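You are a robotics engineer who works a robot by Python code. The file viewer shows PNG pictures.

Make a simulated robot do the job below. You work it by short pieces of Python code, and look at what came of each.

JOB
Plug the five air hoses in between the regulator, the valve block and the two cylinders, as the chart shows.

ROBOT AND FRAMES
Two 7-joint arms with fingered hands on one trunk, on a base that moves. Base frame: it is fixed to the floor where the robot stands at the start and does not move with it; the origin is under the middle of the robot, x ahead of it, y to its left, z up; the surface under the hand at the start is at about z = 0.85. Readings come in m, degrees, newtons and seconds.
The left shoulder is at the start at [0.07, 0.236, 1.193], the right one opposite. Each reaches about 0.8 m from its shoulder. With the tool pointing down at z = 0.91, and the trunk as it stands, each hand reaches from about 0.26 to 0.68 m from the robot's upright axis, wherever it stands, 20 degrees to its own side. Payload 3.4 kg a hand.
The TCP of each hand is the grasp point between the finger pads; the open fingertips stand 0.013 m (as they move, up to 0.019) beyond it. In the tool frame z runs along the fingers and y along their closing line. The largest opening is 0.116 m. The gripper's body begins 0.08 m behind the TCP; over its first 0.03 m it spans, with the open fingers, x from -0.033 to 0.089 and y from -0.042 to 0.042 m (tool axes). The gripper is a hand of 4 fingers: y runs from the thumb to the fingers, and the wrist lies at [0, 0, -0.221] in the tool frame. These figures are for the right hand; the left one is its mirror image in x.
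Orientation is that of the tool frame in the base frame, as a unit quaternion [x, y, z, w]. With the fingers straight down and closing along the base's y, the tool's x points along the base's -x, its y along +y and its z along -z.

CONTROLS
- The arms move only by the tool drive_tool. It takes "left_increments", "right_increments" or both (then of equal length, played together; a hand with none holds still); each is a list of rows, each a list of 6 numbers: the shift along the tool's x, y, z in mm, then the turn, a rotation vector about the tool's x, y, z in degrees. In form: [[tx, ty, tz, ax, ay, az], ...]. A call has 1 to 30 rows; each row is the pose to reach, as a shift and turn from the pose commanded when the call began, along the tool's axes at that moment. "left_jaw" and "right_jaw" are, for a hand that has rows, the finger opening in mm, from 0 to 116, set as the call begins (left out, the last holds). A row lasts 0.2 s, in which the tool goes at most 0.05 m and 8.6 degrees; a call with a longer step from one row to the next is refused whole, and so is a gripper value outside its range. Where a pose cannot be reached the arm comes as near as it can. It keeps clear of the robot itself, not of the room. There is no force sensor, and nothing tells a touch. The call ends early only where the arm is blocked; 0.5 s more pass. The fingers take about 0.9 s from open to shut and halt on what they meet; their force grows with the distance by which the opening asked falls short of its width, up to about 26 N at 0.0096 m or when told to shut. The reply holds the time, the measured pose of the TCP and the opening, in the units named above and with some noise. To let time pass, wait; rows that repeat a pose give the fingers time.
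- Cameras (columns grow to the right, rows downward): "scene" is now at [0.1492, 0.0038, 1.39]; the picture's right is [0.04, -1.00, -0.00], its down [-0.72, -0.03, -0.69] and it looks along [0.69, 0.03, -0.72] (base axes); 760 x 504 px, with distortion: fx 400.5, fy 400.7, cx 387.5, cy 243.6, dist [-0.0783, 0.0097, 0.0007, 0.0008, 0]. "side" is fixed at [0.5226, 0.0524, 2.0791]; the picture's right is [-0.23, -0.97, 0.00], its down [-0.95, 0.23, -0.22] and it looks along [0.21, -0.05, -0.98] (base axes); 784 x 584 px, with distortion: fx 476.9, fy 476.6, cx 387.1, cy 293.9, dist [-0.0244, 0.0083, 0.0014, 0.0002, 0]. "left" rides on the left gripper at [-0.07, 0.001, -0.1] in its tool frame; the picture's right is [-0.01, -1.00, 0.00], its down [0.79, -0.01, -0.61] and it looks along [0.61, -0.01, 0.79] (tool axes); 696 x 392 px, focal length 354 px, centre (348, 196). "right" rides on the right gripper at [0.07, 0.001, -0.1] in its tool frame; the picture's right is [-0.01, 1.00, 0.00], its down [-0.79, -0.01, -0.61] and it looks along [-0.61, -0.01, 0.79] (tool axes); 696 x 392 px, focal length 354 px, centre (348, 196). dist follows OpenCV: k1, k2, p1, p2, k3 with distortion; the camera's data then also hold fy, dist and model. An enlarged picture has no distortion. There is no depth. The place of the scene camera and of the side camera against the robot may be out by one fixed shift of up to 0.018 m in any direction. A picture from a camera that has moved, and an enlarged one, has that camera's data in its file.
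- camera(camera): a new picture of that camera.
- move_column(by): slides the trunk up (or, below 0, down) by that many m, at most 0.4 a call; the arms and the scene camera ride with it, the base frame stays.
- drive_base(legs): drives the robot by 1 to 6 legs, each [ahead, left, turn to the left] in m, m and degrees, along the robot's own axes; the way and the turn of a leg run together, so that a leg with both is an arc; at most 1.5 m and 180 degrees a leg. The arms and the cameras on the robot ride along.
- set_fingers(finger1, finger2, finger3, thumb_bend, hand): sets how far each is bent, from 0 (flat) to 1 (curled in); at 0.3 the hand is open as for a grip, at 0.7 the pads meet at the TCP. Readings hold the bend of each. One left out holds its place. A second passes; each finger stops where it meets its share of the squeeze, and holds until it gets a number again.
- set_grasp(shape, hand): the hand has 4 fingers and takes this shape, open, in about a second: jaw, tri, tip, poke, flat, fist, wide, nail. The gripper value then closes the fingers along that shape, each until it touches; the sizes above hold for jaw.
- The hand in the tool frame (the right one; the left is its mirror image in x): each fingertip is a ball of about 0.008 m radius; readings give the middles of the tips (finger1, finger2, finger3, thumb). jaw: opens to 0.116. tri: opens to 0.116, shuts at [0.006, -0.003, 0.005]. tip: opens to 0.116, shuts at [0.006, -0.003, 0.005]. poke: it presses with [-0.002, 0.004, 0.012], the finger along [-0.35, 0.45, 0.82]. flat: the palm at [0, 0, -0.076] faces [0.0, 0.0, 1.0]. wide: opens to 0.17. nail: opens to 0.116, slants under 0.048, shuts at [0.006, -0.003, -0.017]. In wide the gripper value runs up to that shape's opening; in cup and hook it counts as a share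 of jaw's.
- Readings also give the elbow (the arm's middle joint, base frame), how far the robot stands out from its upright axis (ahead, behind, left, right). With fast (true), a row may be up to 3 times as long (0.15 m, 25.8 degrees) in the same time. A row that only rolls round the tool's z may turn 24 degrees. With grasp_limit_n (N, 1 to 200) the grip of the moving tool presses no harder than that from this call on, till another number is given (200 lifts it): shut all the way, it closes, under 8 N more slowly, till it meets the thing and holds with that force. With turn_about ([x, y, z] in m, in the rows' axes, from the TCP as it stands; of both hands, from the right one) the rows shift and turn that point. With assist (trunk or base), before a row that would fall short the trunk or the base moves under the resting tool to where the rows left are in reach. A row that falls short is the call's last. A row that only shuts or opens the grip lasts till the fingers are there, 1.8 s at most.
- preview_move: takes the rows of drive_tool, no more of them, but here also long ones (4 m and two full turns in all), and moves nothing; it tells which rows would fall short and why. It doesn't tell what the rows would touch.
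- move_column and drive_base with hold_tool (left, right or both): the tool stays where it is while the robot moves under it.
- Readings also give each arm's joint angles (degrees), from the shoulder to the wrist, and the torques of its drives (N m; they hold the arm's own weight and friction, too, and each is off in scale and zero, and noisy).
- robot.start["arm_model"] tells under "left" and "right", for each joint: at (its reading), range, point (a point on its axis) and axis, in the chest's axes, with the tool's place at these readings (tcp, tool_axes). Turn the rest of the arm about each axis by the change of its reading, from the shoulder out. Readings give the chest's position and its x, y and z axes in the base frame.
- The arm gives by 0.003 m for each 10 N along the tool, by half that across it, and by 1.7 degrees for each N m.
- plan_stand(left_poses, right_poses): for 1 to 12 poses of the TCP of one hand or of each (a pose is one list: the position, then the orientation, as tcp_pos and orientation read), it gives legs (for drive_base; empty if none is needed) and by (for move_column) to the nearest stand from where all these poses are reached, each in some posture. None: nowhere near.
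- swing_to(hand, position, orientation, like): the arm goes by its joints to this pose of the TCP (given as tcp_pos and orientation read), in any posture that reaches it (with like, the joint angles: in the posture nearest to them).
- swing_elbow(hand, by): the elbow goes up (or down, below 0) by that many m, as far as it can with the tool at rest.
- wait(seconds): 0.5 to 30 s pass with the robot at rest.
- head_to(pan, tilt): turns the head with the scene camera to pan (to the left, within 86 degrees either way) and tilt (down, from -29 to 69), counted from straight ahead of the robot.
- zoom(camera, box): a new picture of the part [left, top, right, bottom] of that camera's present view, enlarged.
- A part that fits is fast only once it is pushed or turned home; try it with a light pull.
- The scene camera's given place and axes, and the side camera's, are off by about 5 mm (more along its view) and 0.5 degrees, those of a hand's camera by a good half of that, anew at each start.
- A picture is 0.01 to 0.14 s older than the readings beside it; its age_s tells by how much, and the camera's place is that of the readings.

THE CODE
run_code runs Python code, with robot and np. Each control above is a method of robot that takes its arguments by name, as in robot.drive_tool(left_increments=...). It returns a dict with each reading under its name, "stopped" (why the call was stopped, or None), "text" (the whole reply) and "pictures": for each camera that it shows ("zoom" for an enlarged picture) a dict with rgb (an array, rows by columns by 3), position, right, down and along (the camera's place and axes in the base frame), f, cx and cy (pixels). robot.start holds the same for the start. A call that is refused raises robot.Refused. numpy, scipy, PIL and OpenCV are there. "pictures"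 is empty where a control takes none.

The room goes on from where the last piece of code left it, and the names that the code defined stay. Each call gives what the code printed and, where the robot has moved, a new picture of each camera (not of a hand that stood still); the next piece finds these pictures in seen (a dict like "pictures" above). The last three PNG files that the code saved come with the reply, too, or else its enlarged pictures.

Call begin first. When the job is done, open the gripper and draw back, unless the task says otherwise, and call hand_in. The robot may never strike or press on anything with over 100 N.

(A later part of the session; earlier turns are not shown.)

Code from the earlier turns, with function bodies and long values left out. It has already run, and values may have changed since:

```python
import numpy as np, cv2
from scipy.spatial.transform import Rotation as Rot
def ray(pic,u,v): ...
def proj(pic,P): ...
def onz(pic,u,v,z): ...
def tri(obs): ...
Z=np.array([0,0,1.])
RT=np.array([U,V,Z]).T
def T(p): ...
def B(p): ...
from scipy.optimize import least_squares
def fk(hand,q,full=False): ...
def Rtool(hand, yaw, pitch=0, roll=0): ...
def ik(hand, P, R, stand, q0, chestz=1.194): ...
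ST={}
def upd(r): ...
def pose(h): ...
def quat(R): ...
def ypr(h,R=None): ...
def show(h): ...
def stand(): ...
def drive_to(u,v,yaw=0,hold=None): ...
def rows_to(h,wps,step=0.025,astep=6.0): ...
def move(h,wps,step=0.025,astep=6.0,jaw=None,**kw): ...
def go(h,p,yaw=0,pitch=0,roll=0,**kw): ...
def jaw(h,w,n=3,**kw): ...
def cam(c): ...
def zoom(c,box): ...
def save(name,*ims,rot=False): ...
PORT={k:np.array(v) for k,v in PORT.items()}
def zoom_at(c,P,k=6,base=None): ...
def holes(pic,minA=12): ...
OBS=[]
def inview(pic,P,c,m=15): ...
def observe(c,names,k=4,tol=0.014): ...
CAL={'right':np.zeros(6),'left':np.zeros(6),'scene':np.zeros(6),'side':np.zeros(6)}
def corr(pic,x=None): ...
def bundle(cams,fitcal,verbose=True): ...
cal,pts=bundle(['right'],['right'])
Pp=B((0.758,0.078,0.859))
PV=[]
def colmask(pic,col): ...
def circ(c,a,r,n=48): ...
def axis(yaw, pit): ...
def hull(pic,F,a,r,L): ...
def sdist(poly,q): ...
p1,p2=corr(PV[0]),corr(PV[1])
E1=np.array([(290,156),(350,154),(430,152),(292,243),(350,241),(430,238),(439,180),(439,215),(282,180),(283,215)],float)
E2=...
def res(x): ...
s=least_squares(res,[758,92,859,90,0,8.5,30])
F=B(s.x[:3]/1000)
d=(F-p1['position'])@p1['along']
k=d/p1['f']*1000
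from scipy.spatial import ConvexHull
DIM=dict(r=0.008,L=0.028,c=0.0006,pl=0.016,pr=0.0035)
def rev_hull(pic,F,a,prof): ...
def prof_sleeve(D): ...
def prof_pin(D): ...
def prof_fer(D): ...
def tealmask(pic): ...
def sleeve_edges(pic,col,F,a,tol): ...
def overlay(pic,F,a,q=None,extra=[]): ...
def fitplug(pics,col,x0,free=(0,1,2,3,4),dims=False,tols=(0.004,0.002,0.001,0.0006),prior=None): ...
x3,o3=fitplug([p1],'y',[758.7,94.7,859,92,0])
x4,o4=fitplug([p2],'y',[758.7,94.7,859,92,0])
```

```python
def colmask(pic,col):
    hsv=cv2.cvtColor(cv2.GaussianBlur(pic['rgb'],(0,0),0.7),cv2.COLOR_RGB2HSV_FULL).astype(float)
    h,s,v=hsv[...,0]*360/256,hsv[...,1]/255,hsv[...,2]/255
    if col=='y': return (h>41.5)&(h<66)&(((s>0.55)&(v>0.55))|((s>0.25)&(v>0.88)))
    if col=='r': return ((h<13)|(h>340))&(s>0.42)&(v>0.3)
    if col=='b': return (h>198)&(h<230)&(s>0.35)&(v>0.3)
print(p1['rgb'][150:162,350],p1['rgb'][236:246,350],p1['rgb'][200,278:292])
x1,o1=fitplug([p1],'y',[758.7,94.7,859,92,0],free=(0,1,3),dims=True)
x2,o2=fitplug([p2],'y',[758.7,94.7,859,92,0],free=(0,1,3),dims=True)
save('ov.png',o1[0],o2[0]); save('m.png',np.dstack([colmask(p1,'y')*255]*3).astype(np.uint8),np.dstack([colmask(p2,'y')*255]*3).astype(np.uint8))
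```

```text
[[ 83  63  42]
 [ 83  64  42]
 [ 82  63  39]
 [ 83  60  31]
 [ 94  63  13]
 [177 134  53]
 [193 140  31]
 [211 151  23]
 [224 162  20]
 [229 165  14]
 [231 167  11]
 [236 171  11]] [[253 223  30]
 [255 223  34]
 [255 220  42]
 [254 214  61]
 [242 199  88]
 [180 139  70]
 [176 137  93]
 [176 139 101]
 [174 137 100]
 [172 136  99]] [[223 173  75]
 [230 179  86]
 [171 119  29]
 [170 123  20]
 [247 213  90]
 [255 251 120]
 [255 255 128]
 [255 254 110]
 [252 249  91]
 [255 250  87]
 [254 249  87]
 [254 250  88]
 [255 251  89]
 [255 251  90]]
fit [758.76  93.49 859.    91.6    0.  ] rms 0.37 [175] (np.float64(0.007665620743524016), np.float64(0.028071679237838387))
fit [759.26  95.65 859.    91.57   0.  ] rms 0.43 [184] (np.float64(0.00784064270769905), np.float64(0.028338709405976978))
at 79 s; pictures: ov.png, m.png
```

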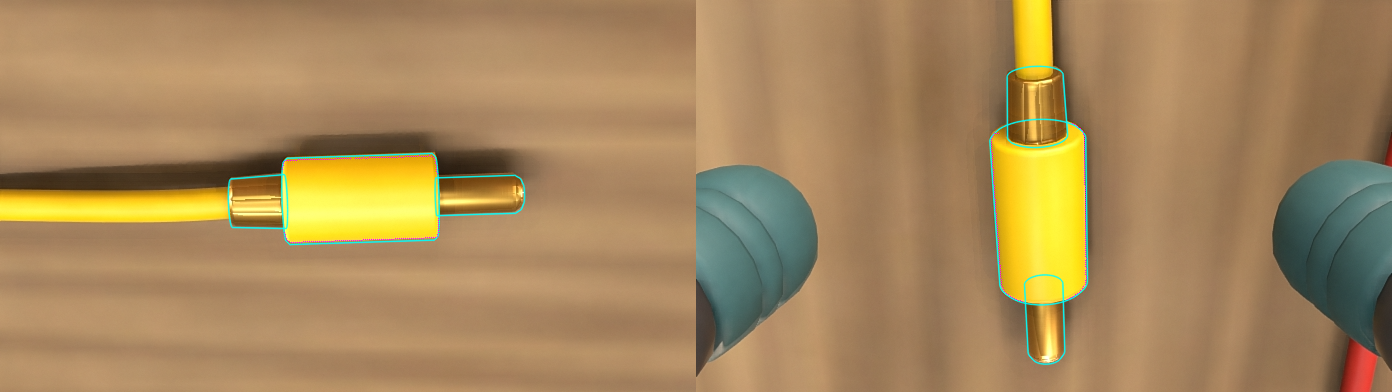

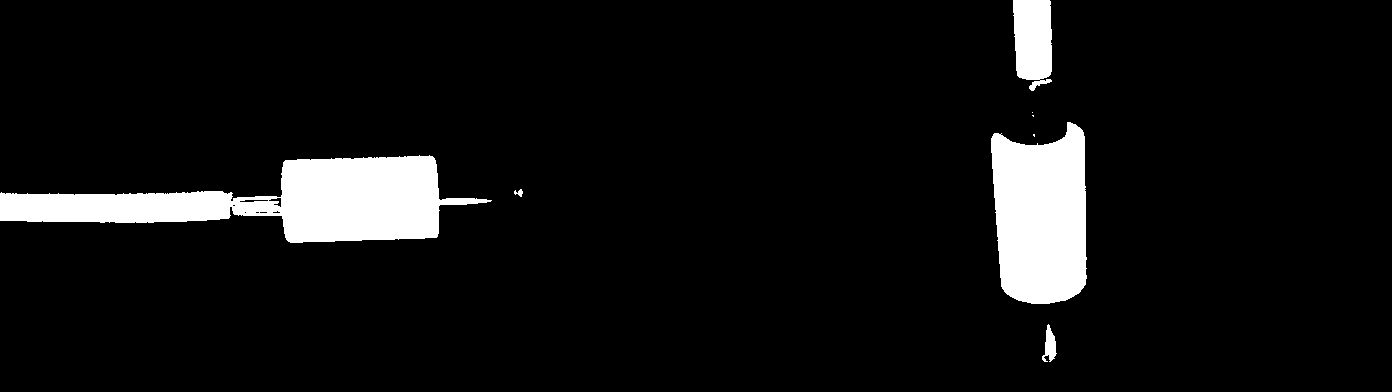

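```python
def avgpose(h,n=3):
    Ps=[];Rs=[]
    for i in range(n):
        upd(robot.wait(seconds=0.5)); P,R=pose(h); Ps.append(P); Rs.append(R)
    P=np.mean(Ps,0); R=Rot.from_matrix(np.array(Rs)).mean()
    ST[h+'_tcp_pos']=P.tolist(); ST[h+'_orientation']=R.as_quat().tolist()
    return np.array(Ps)
def grasp_pose(x,d=0.012,z=0.8655):
    a=RT.T@axis(x[3],0); p=x[:3]/1000-a*(d+0.019); p[2]=z; return p
xg=np.array([759,94.5,859,91.6,0]); p=grasp_pose(xg)
jaw('right',34)
go('right',p+[0,0,0.015],xg[3],step=0.012); print(avgpose('right',4))
go('right',p+[0,0,0.001],xg[3],step=0.005); avgpose('right'); show('right'); print(ST['right_fingertips'],ST['right_joint torques'])
z1=zoom_at('right',B(xg[:3]/1000-[0,0.02,0]),2); z2=zoom_at('scene',B(xg[:3]/1000-[0,0.02,0]),6)
```

```text
[[ 0.7612 -0.0332  0.8823]
 [ 0.7612 -0.0332  0.8824]
 [ 0.7612 -0.0332  0.8824]
 [ 0.7612 -0.0332  0.8824]]
right T [0.7602 0.0637 0.8658] ypr [91.7 -0.   0. ] w 0.0339 q [80.0, 40.2, -94.8, 76.4, 85.2, -77.2, -144.4] stopped None
[[0.0189, 0.0249, 0.0051], [-0.0199, 0.0248, 0.0052], [-0.0189, -0.0246, 0.0051], [0.019, -0.0252, 0.0044]] [11.87, 1.43, 8.14, 0.85, -0.01, -0.13, 0.07]
at 87 s; pictures: scene, right, side, 206_zoom.png, 208_zoom.png
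```

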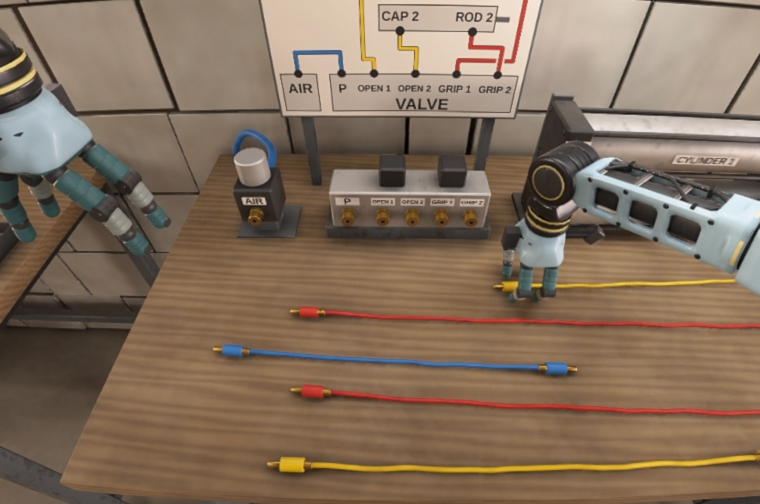

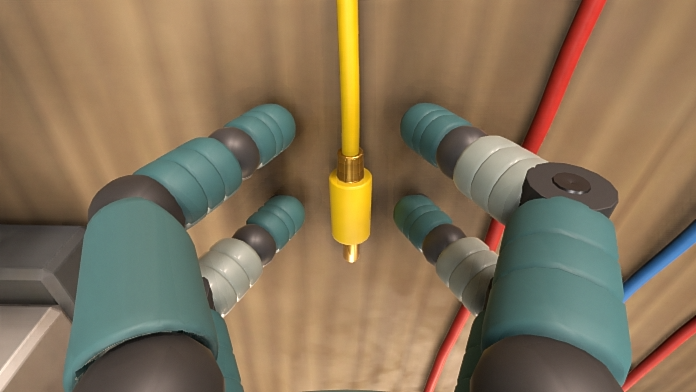

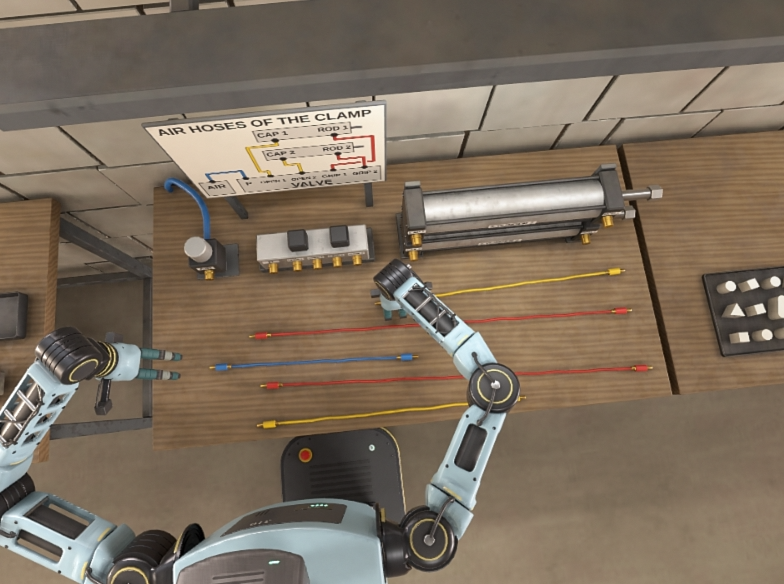

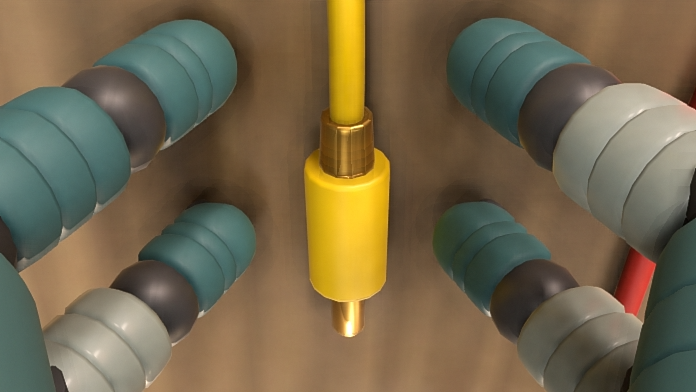

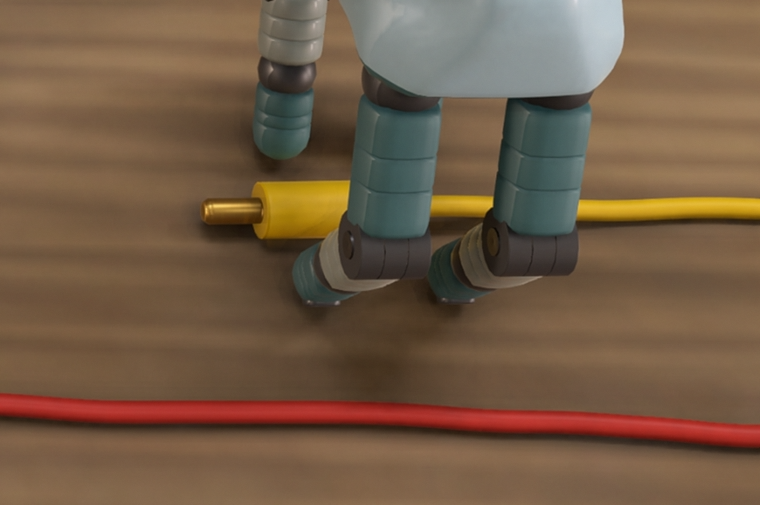

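```python
def rel(h,d,n=1,rot=None,**kw):
    # shift d in table frame, mm, relative to commanded pose
    R=pose(h)[1]; t=R.T@B(d); rv=np.zeros(3) if rot is None else R.T@B(rot)
    return upd(robot.drive_tool(**{h+'_increments':[np.r_[t*(i+1)/n,rv*(i+1)/n].tolist() for i in range(n)]},**kw))
for i in range(4):
    rel('right',[0,0,-1]); print(T(pose('right')[0]),ST['right_joint torques'],[f[2] for f in ST['right_fingertips']],ST['right_width'])
```

```text
[0.7604 0.0635 0.8638] [11.46, 1.18, 7.4, 0.75, 0.0, -0.1, 0.15] [0.0051, 0.0052, 0.0051, 0.0044] 0.0339
[0.7603 0.0636 0.8638] [11.32, 1.14, 7.57, 1.04, 0.07, -0.15, 0.09] [0.0051, 0.0052, 0.0051, 0.0044] 0.0339
[0.7604 0.0635 0.8637] [10.25, 1.63, 6.84, 0.19, -0.11, -0.16, 0.04] [0.0051, 0.0052, 0.0051, 0.0044] 0.0339
[0.7604 0.0635 0.8636] [9.62, 1.77, 6.58, 0.16, -0.18, -0.11, 0.06] [0.0051, 0.0052, 0.0051, 0.0044] 0.034
at 88 s; pictures: scene, side
```

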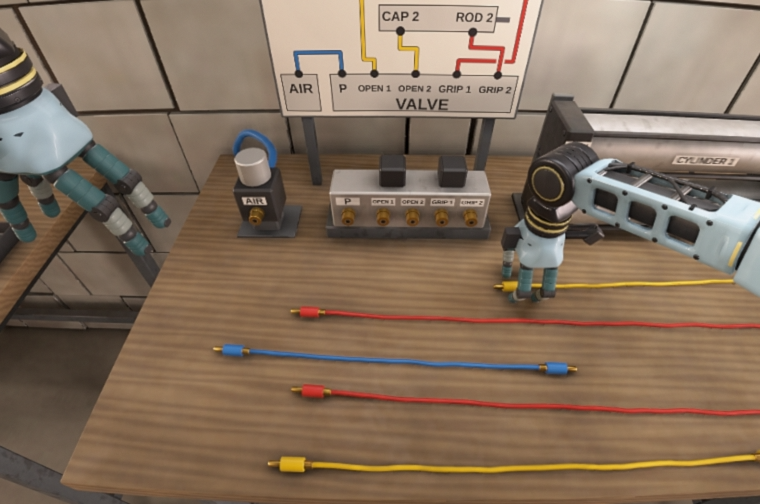

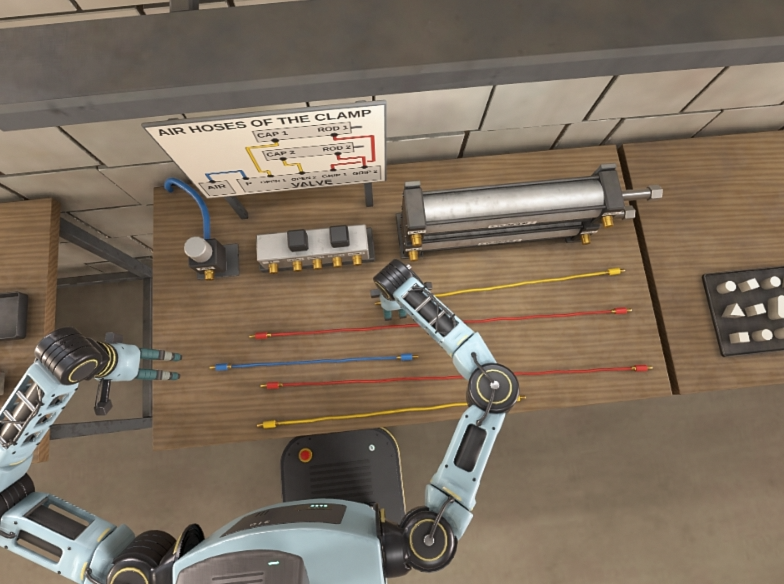

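```python
rel('right',[0,0,2.6]); print(T(pose('right')[0]),ST['right_joint torques'])
jaw('right',0,n=1,grasp_limit_n=5); print(ST['right_fingertips'],ST['right_width'],ST['right_bend'])
z1=zoom_at('right',B(xg[:3]/1000-[0,0.02,0]),2)
jaw('right',0,n=3,grasp_limit_n=200); print(ST['right_fingertips'],ST['right_width'],ST['right_bend'])
z1=zoom_at('right',B(xg[:3]/1000-[0,0.02,0]),2); z2=zoom_at('scene',B(xg[:3]/1000-[0,0.02,0]),6); show('right')
```

```text
[0.7597 0.0649 0.8641] [10.49, 2.28, 7.23, 1.17, 0.17, -0.24, 0.1]
[[0.019, 0.0157, 0.0048], [-0.0195, 0.0169, 0.004], [-0.0187, -0.016, 0.0043], [0.0191, -0.016, 0.0047]] 0.0161 [0.65, 0.65, 0.65, 0.65]
[[0.0189, 0.0085, 0.005], [-0.019, 0.0121, 0.0041], [-0.019, -0.0124, 0.004], [0.0189, -0.0091, 0.0057]] 0.0019 [0.69, 0.67, 0.67, 0.7]
right T [0.76   0.0638 0.8641] ypr [91.7 -0.2 -0. ] w 0.0019 q [80.0, 40.2, -94.8, 76.4, 84.8, -77.2, -144.3] stopped None
at 91 s; pictures: scene, right, side, 218_zoom.png, 221_zoom.png, 223_zoom.png
```

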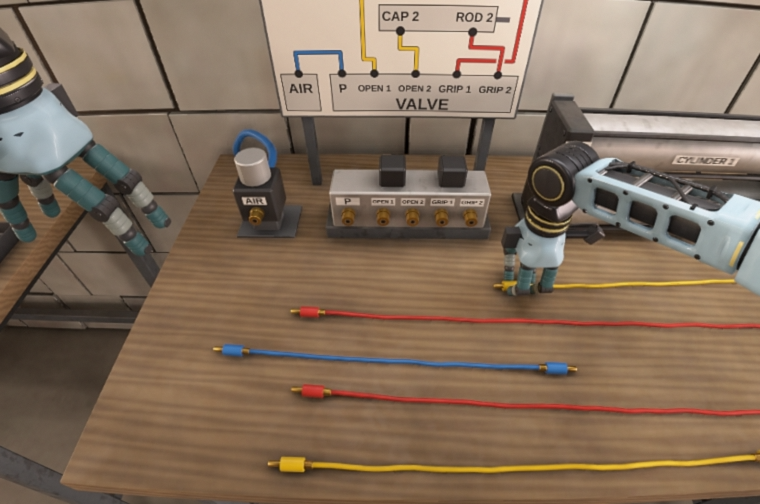

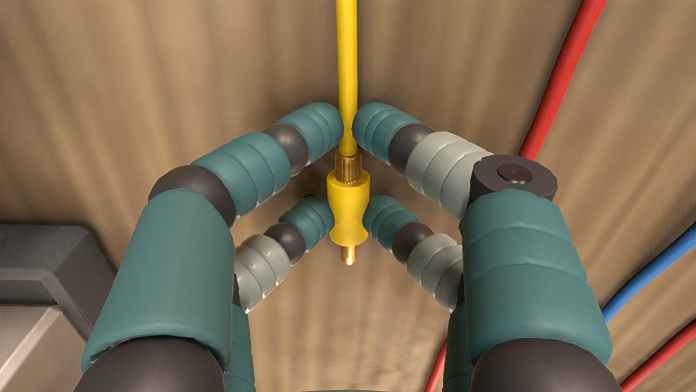

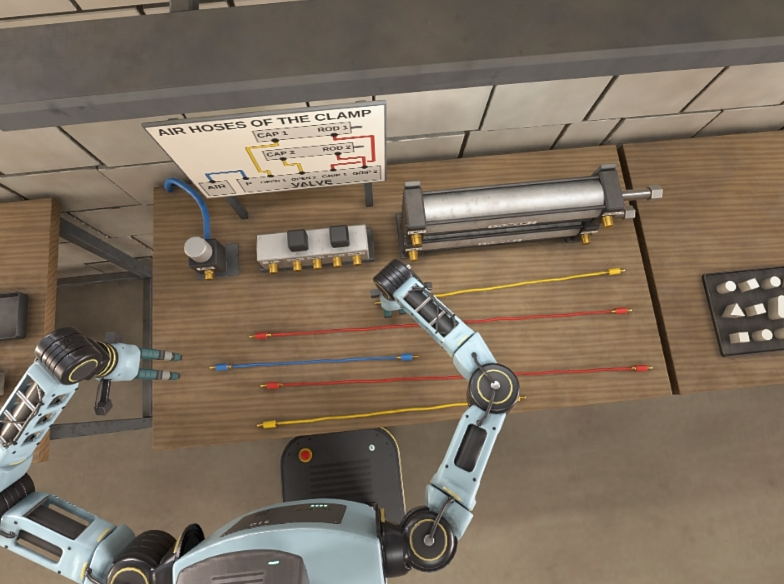

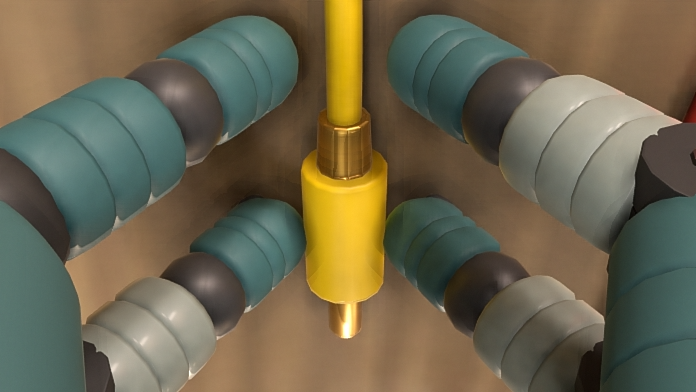

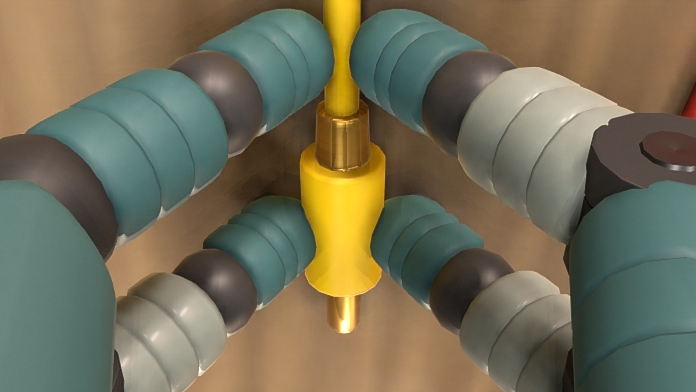

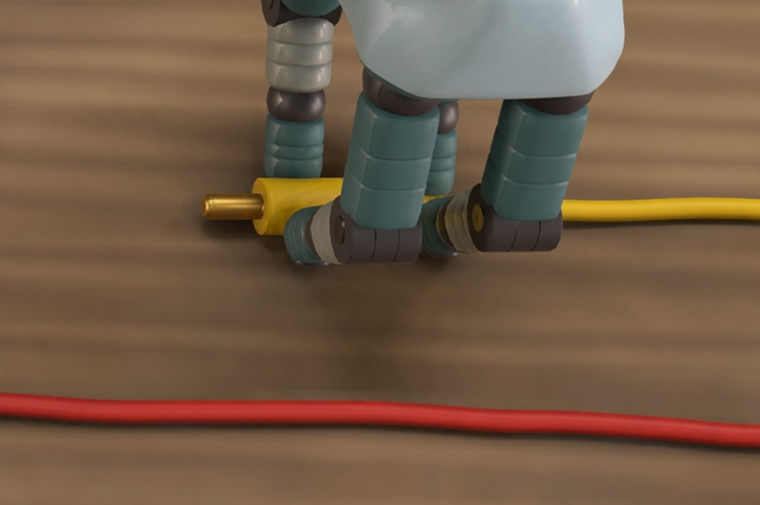

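```python
rel('right',[0,0,50],n=6); show('right'); print(ST['right_fingertips'])
def TCP(h,p): P,R=pose(h); return P+R@np.array(p)
z1=zoom_at('right',TCP('right',[-0.02,0,0.005]),2.5); z2=zoom_at('scene',TCP('right',[-0.02,0,0.005]),6)
```

```text
right T [0.759  0.0641 0.9128] ypr [91.7 -0.1 -0.1] w 0.0019 q [85.0, 42.2, -94.1, 80.1, 87.4, -81.9, -143.3] stopped None
[[0.0189, 0.0085, 0.005], [-0.019, 0.0121, 0.0041], [-0.019, -0.0124, 0.004], [0.0189, -0.0091, 0.0057]]
at 92 s; pictures: scene, right, side, 227_zoom.png, 229_zoom.png
```

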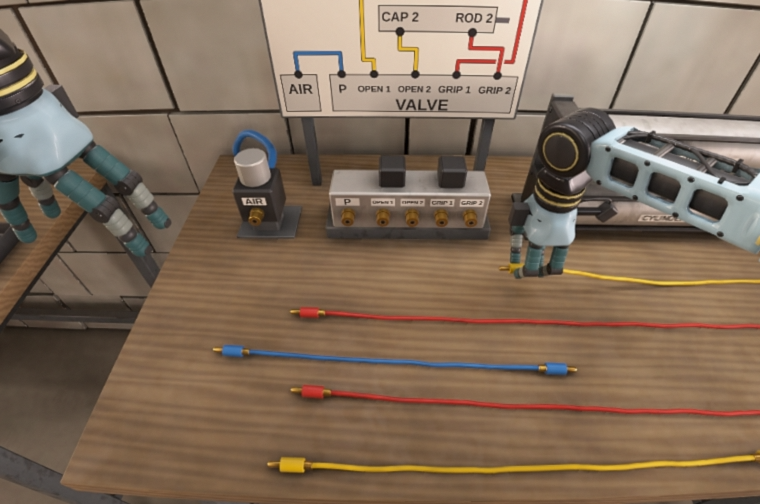

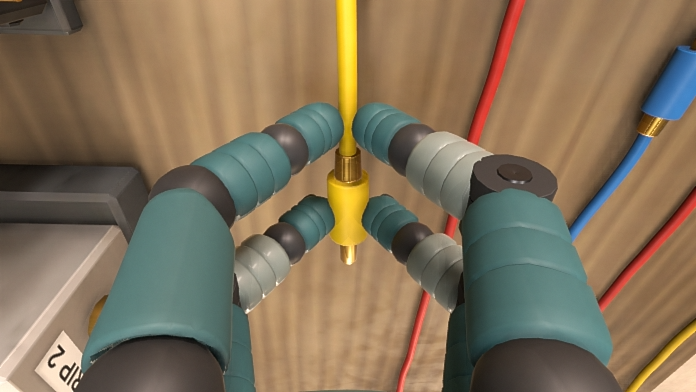

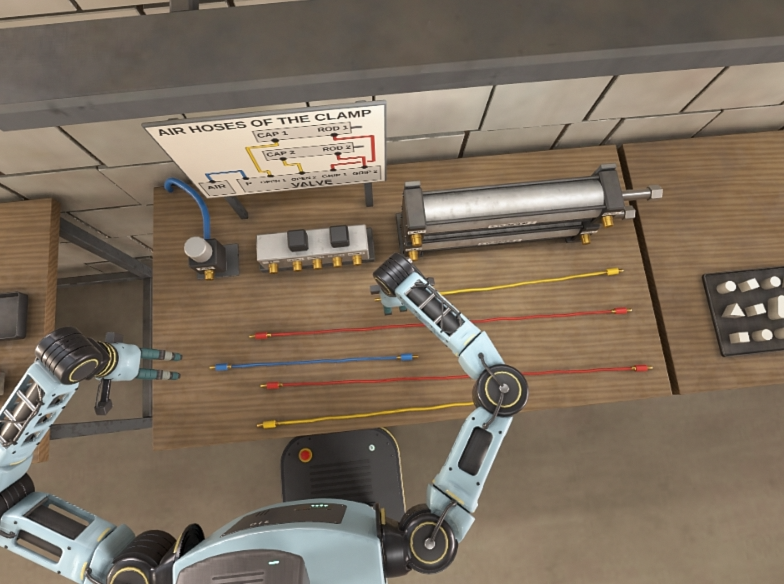

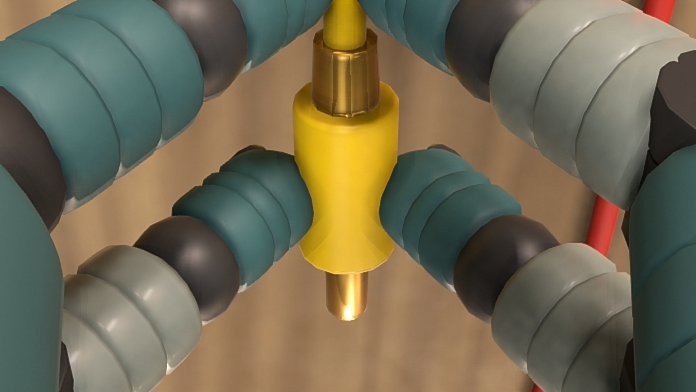

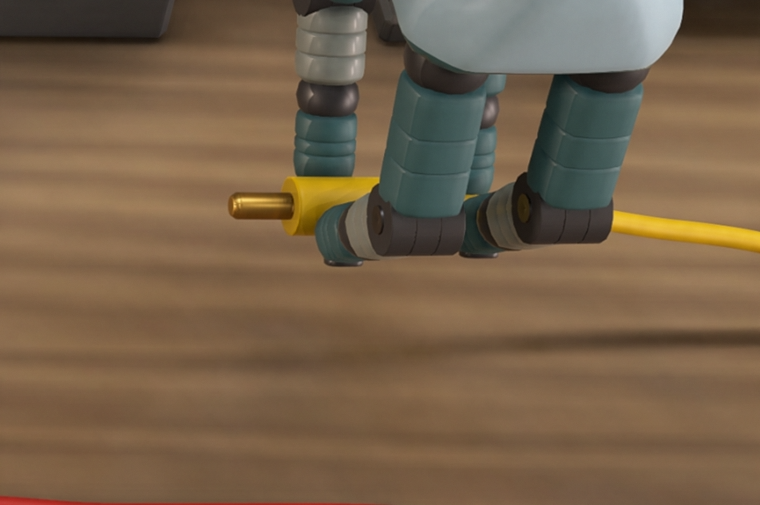

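```python
from scipy.ndimage import map_coordinates
_c=[];_r=[];last=-1
for o in OBS:
    if o['c']=='right' and o['view']!=last:
        last=o['view']; p=o['pic']; P,R=p['tcp']; _c.append(R.T@(p['position']-P)); _r.append(R.T@np.array([p['right'],p['down'],p['along']]).T)
CAMT={'right':(np.mean(_c,0),Rot.from_matrix(np.array(_r)).mean().as_matrix())}
def in_hand(pic,h='right'):
    # picture re-expressed as if the hand stood at the origin with yaw=pitch=0 (table axes)
    R=Rtool(h,0); c,C=CAMT[h]; p=dict(pic); p['position']=R@c; p['right'],p['down'],p['along']=(R@C).T
    return corr(p)
def prof_fer(D): return [(-D['L'],0.005),(-D['L']-0.01,0.0044)]
def resample(poly,ds=4):
    a=poly;b=np.roll(poly,-1,0);e=b-a;l=np.linalg.norm(e,axis=1);cs=np.r_[0,np.cumsum(l)]
    s=np.arange(0,cs[-1],ds);i=np.searchsorted(cs,s,'right')-1
    return a[i]+e[i]*((s-cs[i])/l[i])[:,None], np.c_[e[i,1],-e[i,0]]/l[i][:,None]
def edge_pts(pic,F,a,w,col,skip=None):
    im=cv2.GaussianBlur(pic['rgb'].astype(np.float32),(0,0),0.8); H,W=im.shape[:2]
    teal=cv2.morphologyEx(tealmask(pic).astype(np.uint8),cv2.MORPH_OPEN,np.ones((5,5),np.uint8))
    teal=cv2.dilate(teal,np.ones((11,11),np.uint8))
    hs=[rev_hull(pic,F,a,f(DIM)) for f in (prof_sleeve,prof_pin,prof_fer)]
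    hose=rev_hull(pic,F,a,[(-DIM['L']-0.01,0.0036),(-DIM['L']-0.03,0.0045)])
    out=[]
    for j,h in enumerate(hs):
        q,n=resample(h); keep=(q[:,0]>w+2)&(q[:,0]<W-w-3)&(q[:,1]>w+2)&(q[:,1]<H-w-3)
        for jj,h2 in enumerate(hs+[hose]):
            if jj!=j: keep&=sdist(h2,q)>w*0.6+1
        q,n=q[keep],n[keep]
        if len(q):
            k=teal[q[:,1].astype(int),q[:,0].astype(int)]==0; q,n=q[k],n[k]
        if skip is not None and len(q):
            k=~skip(q); q,n=q[k],n[k]
        if not len(q): out.append(np.zeros((0,2))); continue
        t=np.arange(-w,w+0.01,0.25); S=q[:,None,:]+t[None,:,None]*n[:,None,:]
        val=np.stack([map_coordinates(im[...,c],[S[...,1],S[...,0]],order=1) for c in range(3)],-1)
        g=np.linalg.norm(val[:,4:]-val[:,:-4],axis=2); tt=t[2:-2]
        i=(g*np.exp(-(tt/(1.5*w))**2)).argmax(1); ok=(g.max(1)>6)&(i>0)&(i<len(tt)-1)
        out.append((q+tt[i][:,None]*n)[ok])
    return out
def efit(pics,col,x0,free=(0,1,2,3,4),ws=(8,5,3,3),prior=None,dims=False,quiet=False):
    x=np.array(x0,float); fs=(prof_sleeve,prof_pin,prof_fer); dk=['r','L','pl','pr']
    for w in ws:
        F=B(x[:3]/1000); a=axis(x[3],x[4]); Q=[edge_pts(p,F,a,w,col) for p in pics]
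        def unpack(y):
            xx=x.copy(); xx[list(free)]=y[:len(free)]; D=dict(DIM)
            if dims:
                for k,v in zip(dk,y[len(free):]): D[k]=v/1000
            return xx,D
        def res(y):
            xx,D=unpack(y); F=B(xx[:3]/1000); a=axis(xx[3],xx[4]); r=[]
            for p,qs in zip(pics,Q):
                for f,q,wt in zip(fs,qs,(1,1,0.4)):
                    if len(q): r.append(wt*sdist(rev_hull(p,F,a,f(D)),q))
            if prior is not None: r.append(prior(xx))
            return np.concatenate(r)
        y0=np.r_[x[list(free)],[DIM[k]*1000 for k in dk] if dims else []]
        s=least_squares(res,y0+1000-1000,loss='cauchy',x_scale=1.0,jac=lambda y:np.array([(res(y+0.01*e)-res(y-0.01*e))/0.02 for e in np.eye(len(y))]).T); x,D=unpack(s.x)
    F=B(x[:3]/1000); a=axis(x[3],x[4])
    if not quiet: print('efit',x.round(2),'tip',T(F+a*DIM['pl']).round(4)*1000,'med',np.median(np.abs(s.fun)).round(2),[[len(q) for q in qs] for qs in Q],{k:round(D[k]*1000,2) for k in dk} if dims else '')
    return x,[overlay(p,F,a,np.vstack(qs)) for p,qs in zip(pics,Q)]
efit([p1],'y',x1,free=(0,1,3),dims=True); efit([p2],'y',x2,free=(0,1,3),dims=True)
efit([p1],'y',x1); efit([p2],'y',x2)
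zh=zoom_at('right',TCP('right',[-0.018,0,0.005]),3); ph=in_hand(zh)
xa,_=fitplug([ph],'y',[31,0,-5,0,0],free=(0,1,3))
xh,oh=efit([ph],'y',xa)
xh2,oh2=efit([ph],'y',xa,free=(0,1,2,3))
save('ov.png',oh[0],oh2[0])
cal,pts=bundle(['right','scene'],['right','scene'],False)
```

```text
efit [758.34  93.43 859.    91.83   0.  ] tip [757.8 109.4 859. ] med 0.22 [[92, 49, 26]] {'r': np.float64(7.93), 'L': np.float64(27.86), 'pl': np.float64(15.75), 'pr': np.float64(3.64)}
efit [759.32  95.63 859.    91.73   0.  ] tip [758.8 111.6 859. ] med 0.26 [[98, 36, 25]] {'r': np.float64(7.89), 'L': np.float64(28.34), 'pl': np.float64(15.61), 'pr': np.float64(3.53)}
efit [759.24  93.49 857.75  91.42  -0.38] tip [758.8 109.5 857.6] med 0.26 [[92, 48, 26]] 
efit [759.33  96.   857.88  91.73   0.34] tip [758.9 112.  858. ] med 0.41 [[99, 35, 24]] 
fit [30.21 -1.08 -5.   -1.79  0.  ] rms 1.15 [62] 
efit [31.63 -0.88 -6.18 -0.35  1.77] tip [47.6 -1.  -5.7] med 0.42 [[68, 36, 27]] 
efit [30.76 -0.85 -5.21 -0.37  0.  ] tip [46.8 -1.  -5.2] med 0.51 [[67, 34, 25]] 
rms 0.5454482050232746
right [-0.16  0.66 -1.38  0.   -0.23 -0.06] [0.74 0.86 0.5  0.13 0.16 0.07]
scene [12.76 10.    8.31 -0.27  0.23 -0.2 ] [5.31 7.34 2.95 0.62 0.46 0.08]
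AIR [852.9 512.2 916.1] [1.5 2.4 1.4]
CAP1 [ 849.3   -0.5 1031.3] [0.9 0.5 0.9]
CAP2 [849.   -0.6 906.8] [0.9 0.5 1.1]
GRIP1 [850.4 192.3 917.3] [0.4 0.3 0.6]
GRIP2 [850.5 142.  916.8] [0.4 0.4 0.6]
OPEN1 [851.  292.2 917.1] [0.5 0.4 0.7]
OPEN2 [850.8 242.2 917.1] [0.4 0.4 0.7]
P [851.3 352.2 917. ] [21.8  3.  20.5]
at 92 s; pictures: ov.png
```

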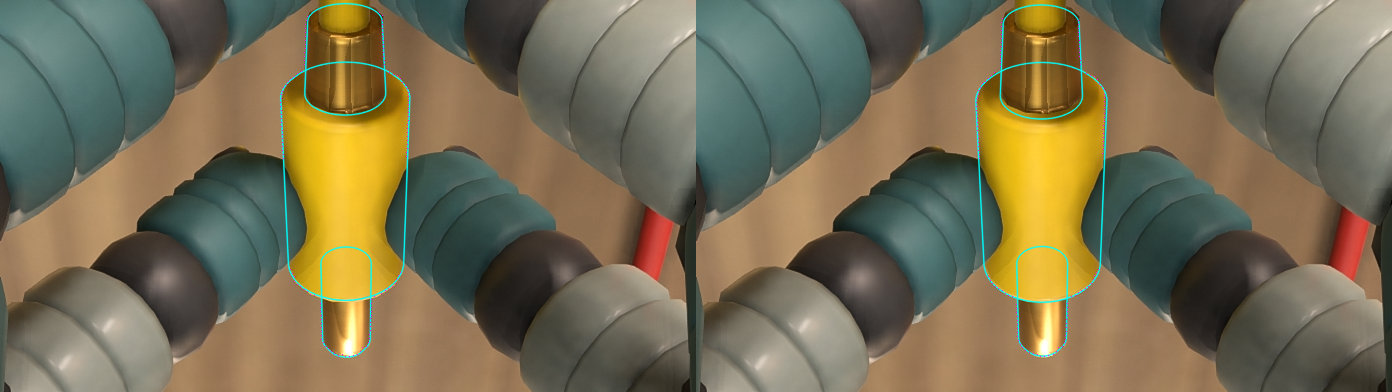

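```python
DIM.update(r=0.00792,pl=0.0157,pr=0.00355)
CAL['right']=cal['right']; CAL['scene']=cal['scene']; PORT['AIR']=np.array([0.852,0.512,0.917])
PYAW=-0.3
def measure_hand(col,x0,h='right'):
    zh=zoom_at(h,TCP(h,[-0.018,0,0.005]),3); ph=in_hand(zh,h)
    x,o=efit([ph],col,x0,prior=lambda x:np.array([(x[2]+5)/1.0,x[4]/2])*2)
    return x,o[0]
def tip_h(x): return x[:3]/1000+RT.T@axis(x[3],x[4])*DIM['pl']
def hand_for(port,x,gap,h='right',dv=0,dz=0):
    R=Rtool(h,PYAW-x[3],-x[4]); M=R@Rtool(h,0).T
    tip=B(PORT[port])-axis(PYAW,0)*gap+B([0,dv,dz])
    return tip-M@B(tip_h(x)),R
P,R=hand_for('OPEN2',xh,0.02)
move('right',[(B((0.76,0.15,0.93)),Rtool('right',70)),(B((0.765,0.242,0.93)),Rtool('right',0)),(P,R)],step=0.015,astep=5)
show('right')
xh,o=measure_hand('y',xh)
zz=zoom_at('right',B(PORT['OPEN2']-[0.015,0,0]),3); save('ov.png',o,zz); print(holes(zz))
```

```text
right T [0.7855 0.2436 0.9256] ypr [ 0.  -1.8 -0. ] w 0.0018 q [84.7, 8.6, -90.5, 53.1, 87.8, -87.0, -45.2] stopped None
efit [30.67 -0.69 -5.64 -0.48  0.57] tip [46.4 -0.8 -5.5] med 0.38 [[73, 35, 27]] 
[(353.87873888439776, 257.1911883589329, 63.87543487548828, 49.56141662597656)]
at 98 s; pictures: scene, right, side, ov.png
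```

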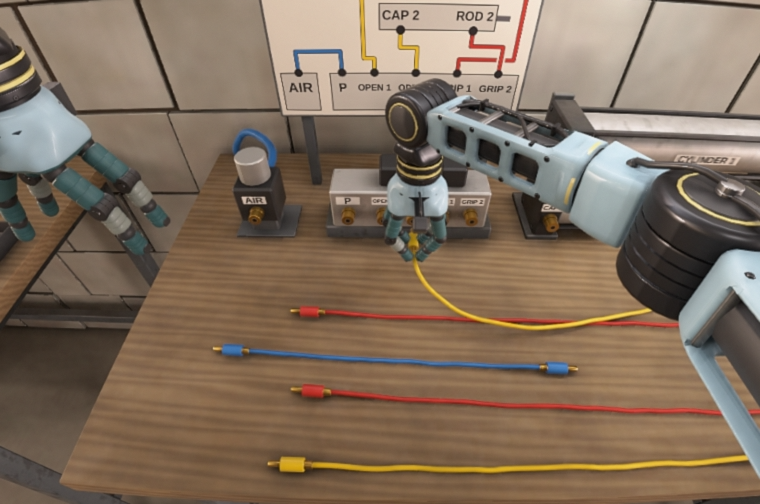

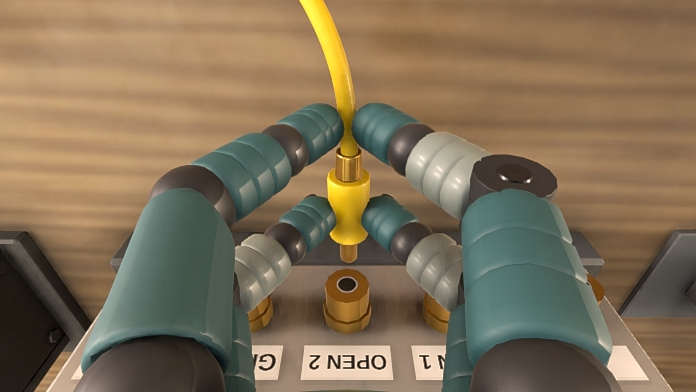

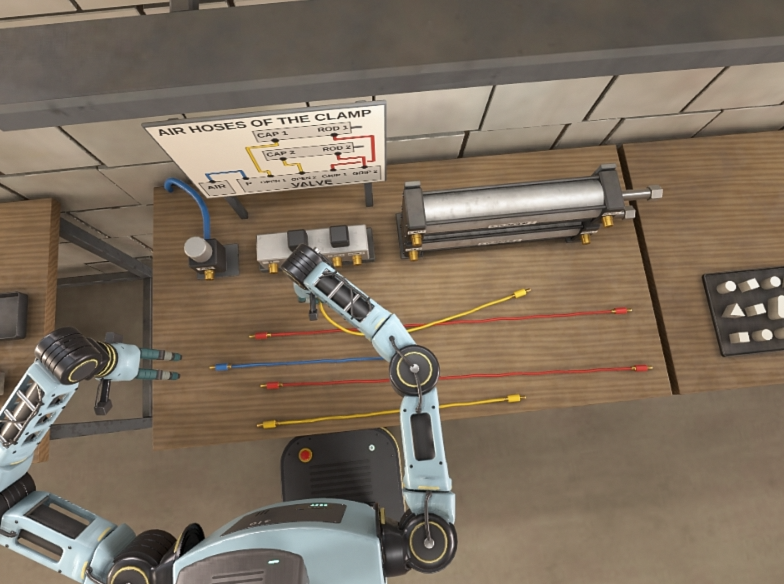

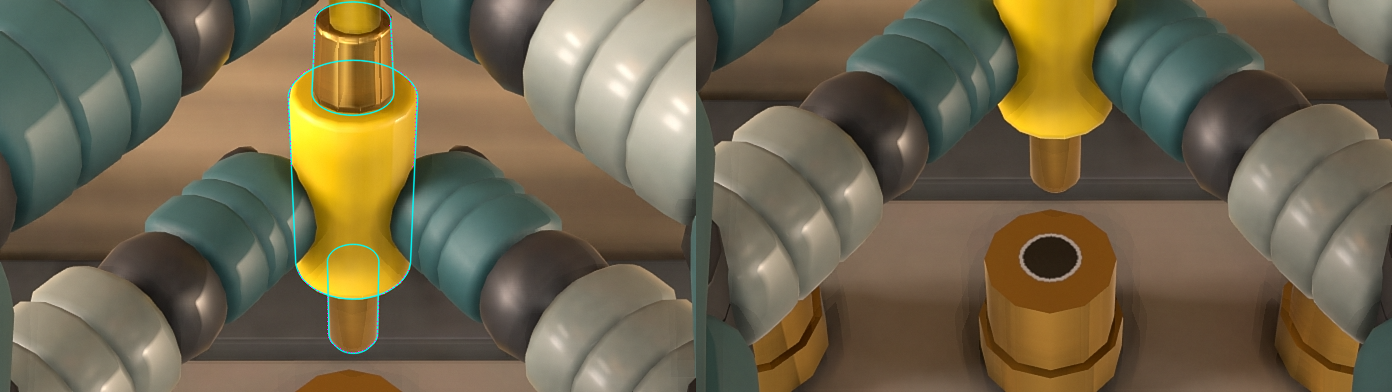

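```python
def port_rel(port,x,h='right',k=4):
    zz=zoom_at(h,B(PORT[port]-[0.004,0,0]),k); ph=in_hand(zz,h); P,R=pose(h); M=R@Rtool(h,0).T
    prior=M.T@(B(PORT[port])-P); hs=holes(zz); pr=proj(ph,prior)
    hh=min(hs,key=lambda t:np.hypot(t[0]-pr[0],t[1]-pr[1]))
    o,d=ray(ph,*hh[:2]); Ph=o+d*((prior-o)@d)
    dep=(Ph-o)@ph['along']
    tip=B(tip_h(x)); off=T(M@(Ph-tip))*1000
    offk=T(M@(prior-tip))*1000
    print('port - tip (img)',off.round(2),'(kin)',offk.round(2),'ring d',round(hh[2]*dep/ph['f']*1000,2),'plug dir',(ypr(h)[:2]+x[3:5]).round(2))
    return off,zz
P,R=hand_for('OPEN2',xh,0.008); move('right',[(P,R)],step=0.005)
off,zz=port_rel('OPEN2',xh)
move('left',[(B((0.70,0.50,1.05)),Rtool('left',-30,5)),(B((0.765,0.42,0.985)),Rtool('left',-65,15))]); show('left')
zl=zoom_at('left',B(PORT['OPEN2']-[0.01,0,0]),6)
save('ov.png',zz,zl)
```

```text
port - tip (img) [8.03 1.86 0.04] (kin) [9.5  1.16 1.7 ] ring d 10.01 plug dir [-0.34 -0.11]
left T [0.7649 0.4205 0.9859] ypr [-64.9  14.9   0.2] w 0.116 q [84.0, 37.2, -81.6, 86.3, 88.9, -79.9, -106.8] stopped None
at 103 s; pictures: scene, right, left, side, ov.png
```

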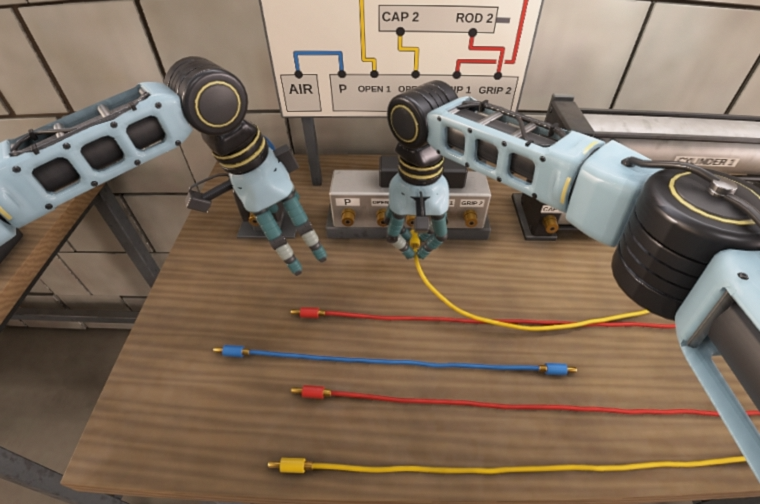

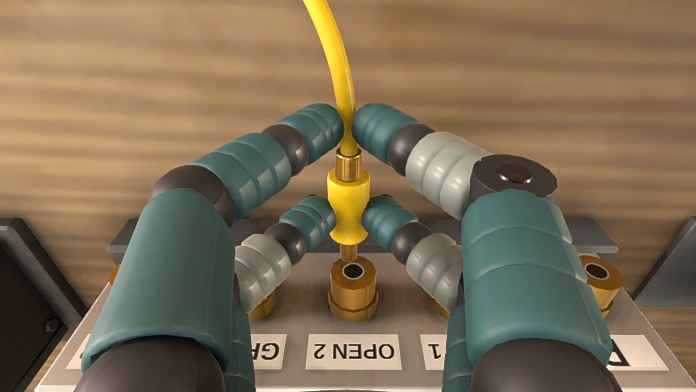

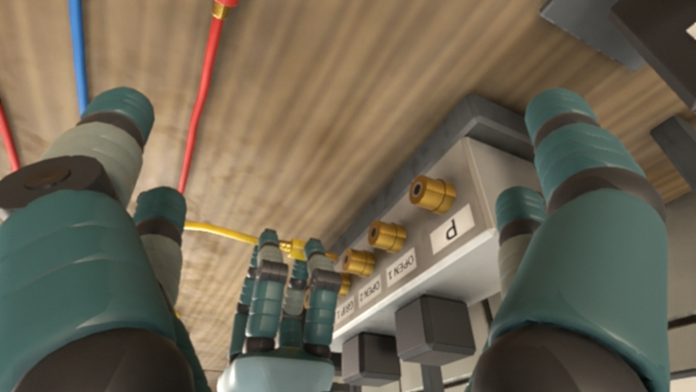

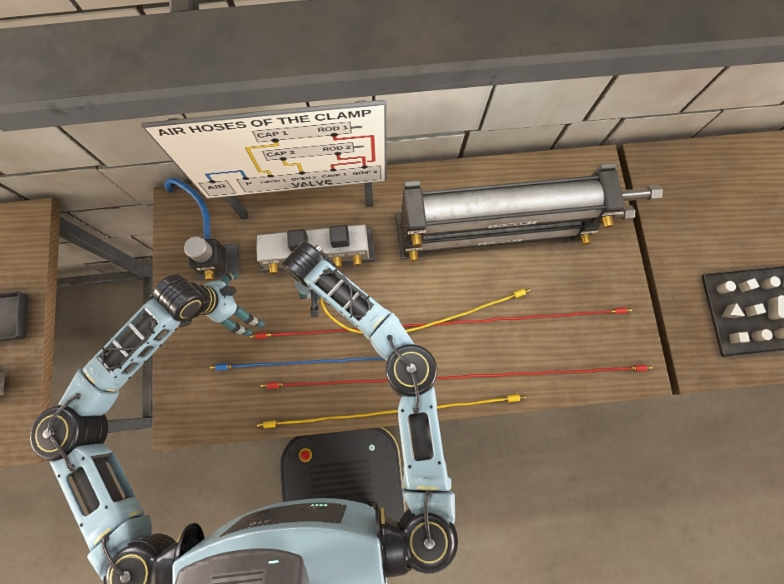

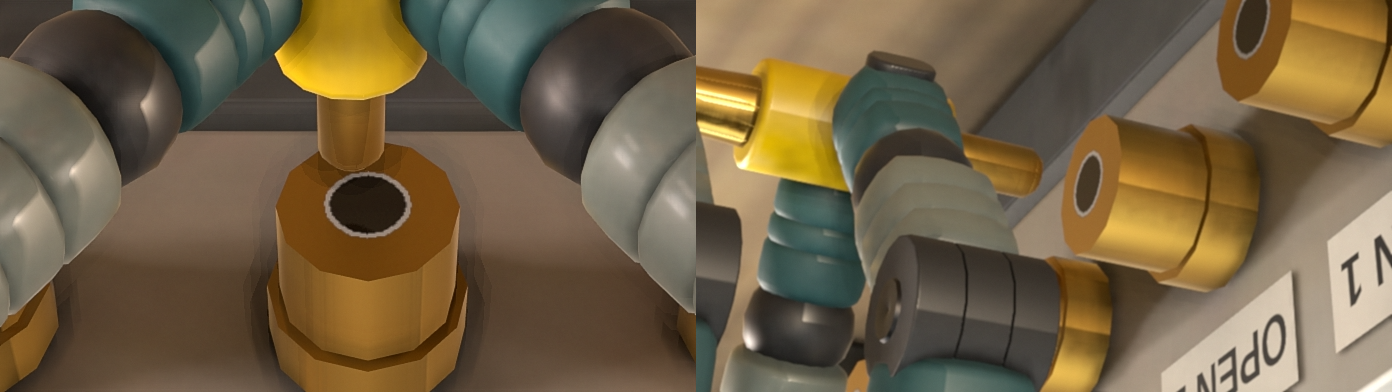

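```python
def plug_world(x,h='right'):
    P,R=pose(h); M=R@Rtool(h,0).T; F=P+M@B(x[:3]/1000); a=T(M@axis(x[3],x[4]))
    return np.r_[T(F)*1000,np.degrees(np.arctan2(a[1],a[0])),np.degrees(np.arcsin(a[2]))]
def side_check(zl,port,x,off,col,guess=None):
    pl=corr(zl); Pp=B(PORT[port]); pr=proj(pl,Pp); hs=holes(zl)
    hh=min(hs,key=lambda t:np.hypot(t[0]-pr[0],t[1]-pr[1]))[:2] if guess is None else guess
    o,d=ray(pl,*hh); pl['position']=pl['position']+(Pp-(o+d*((Pp-o)@d)))   # shift so the hole agrees
    xw=plug_world(x); a=axis(xw[3],xw[4]); xw[:3]=T(Pp-B(off)/1000-a*DIM['pl'])*1000
    x0=xw.copy()
    xf,o=efit([pl],col,xw,free=(0,2),ws=(10,6,3,3))
    print('side view moves plug by',(xf-x0)[:3].round(2),'-> port - tip',(off-(xf-x0)[:3]).round(2))
    return off-(xf-x0)[:3],o[0]
print(holes(zl))
off2,o=side_check(zl,'OPEN2',xh,off,'y'); save('ov.png',o)
```

```text
[(391.6518243661101, 183.59183673469389, 70.88426971435547, 29.166582107543945)]
efit [827.43 240.43 916.73  -0.34  -0.11] tip [843.1 240.3 916.7] med 0.41 [[45, 40, 17]] 
side view moves plug by [ 0.41  0.   -0.44] -> port - tip [7.61 1.86 0.48]
at 103 s; pictures: ov.png
```

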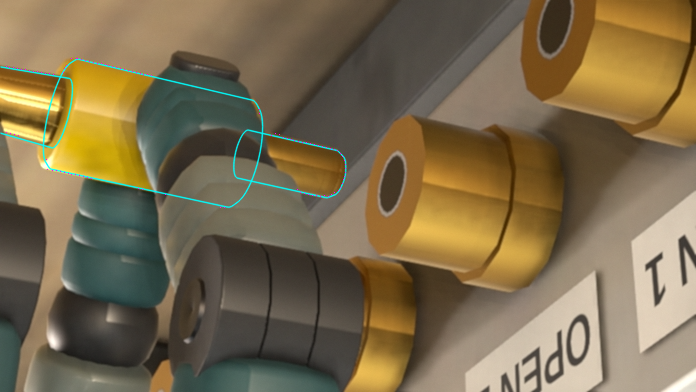

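```python
rel('right',[4,1.86,0.45],n=2); upd(robot.wait(seconds=0.5))
zz=zoom_at('right',B(PORT['OPEN2']-[0.004,0,0]),4); zl=zoom_at('left',B(PORT['OPEN2']-[0.01,0,0]),6)
show('right'); print(holes(zz),holes(zl))
off2,o=side_check(zl,'OPEN2',xh,np.array([3.6,0,0]),'y')
save('ov.png',zz,o)
```

```text
right T [0.8    0.2434 0.9226] ypr [ 0.1 -0.7 -0. ] w 0.0018 q [85.0, 6.2, -92.1, 47.9, 88.3, -85.1, -48.0] stopped None
[] [(395.4321140731556, 183.73899566026037, 70.6511459350586, 29.156635284423828)]
efit [831.75 242.29 916.59  -0.34  -0.11] tip [847.4 242.2 916.6] med 0.39 [[40, 38, 21]] 
side view moves plug by [ 0.3   0.   -0.61] -> port - tip [3.3  0.   0.61]
at 104 s; pictures: scene, right, side, ov.png
```

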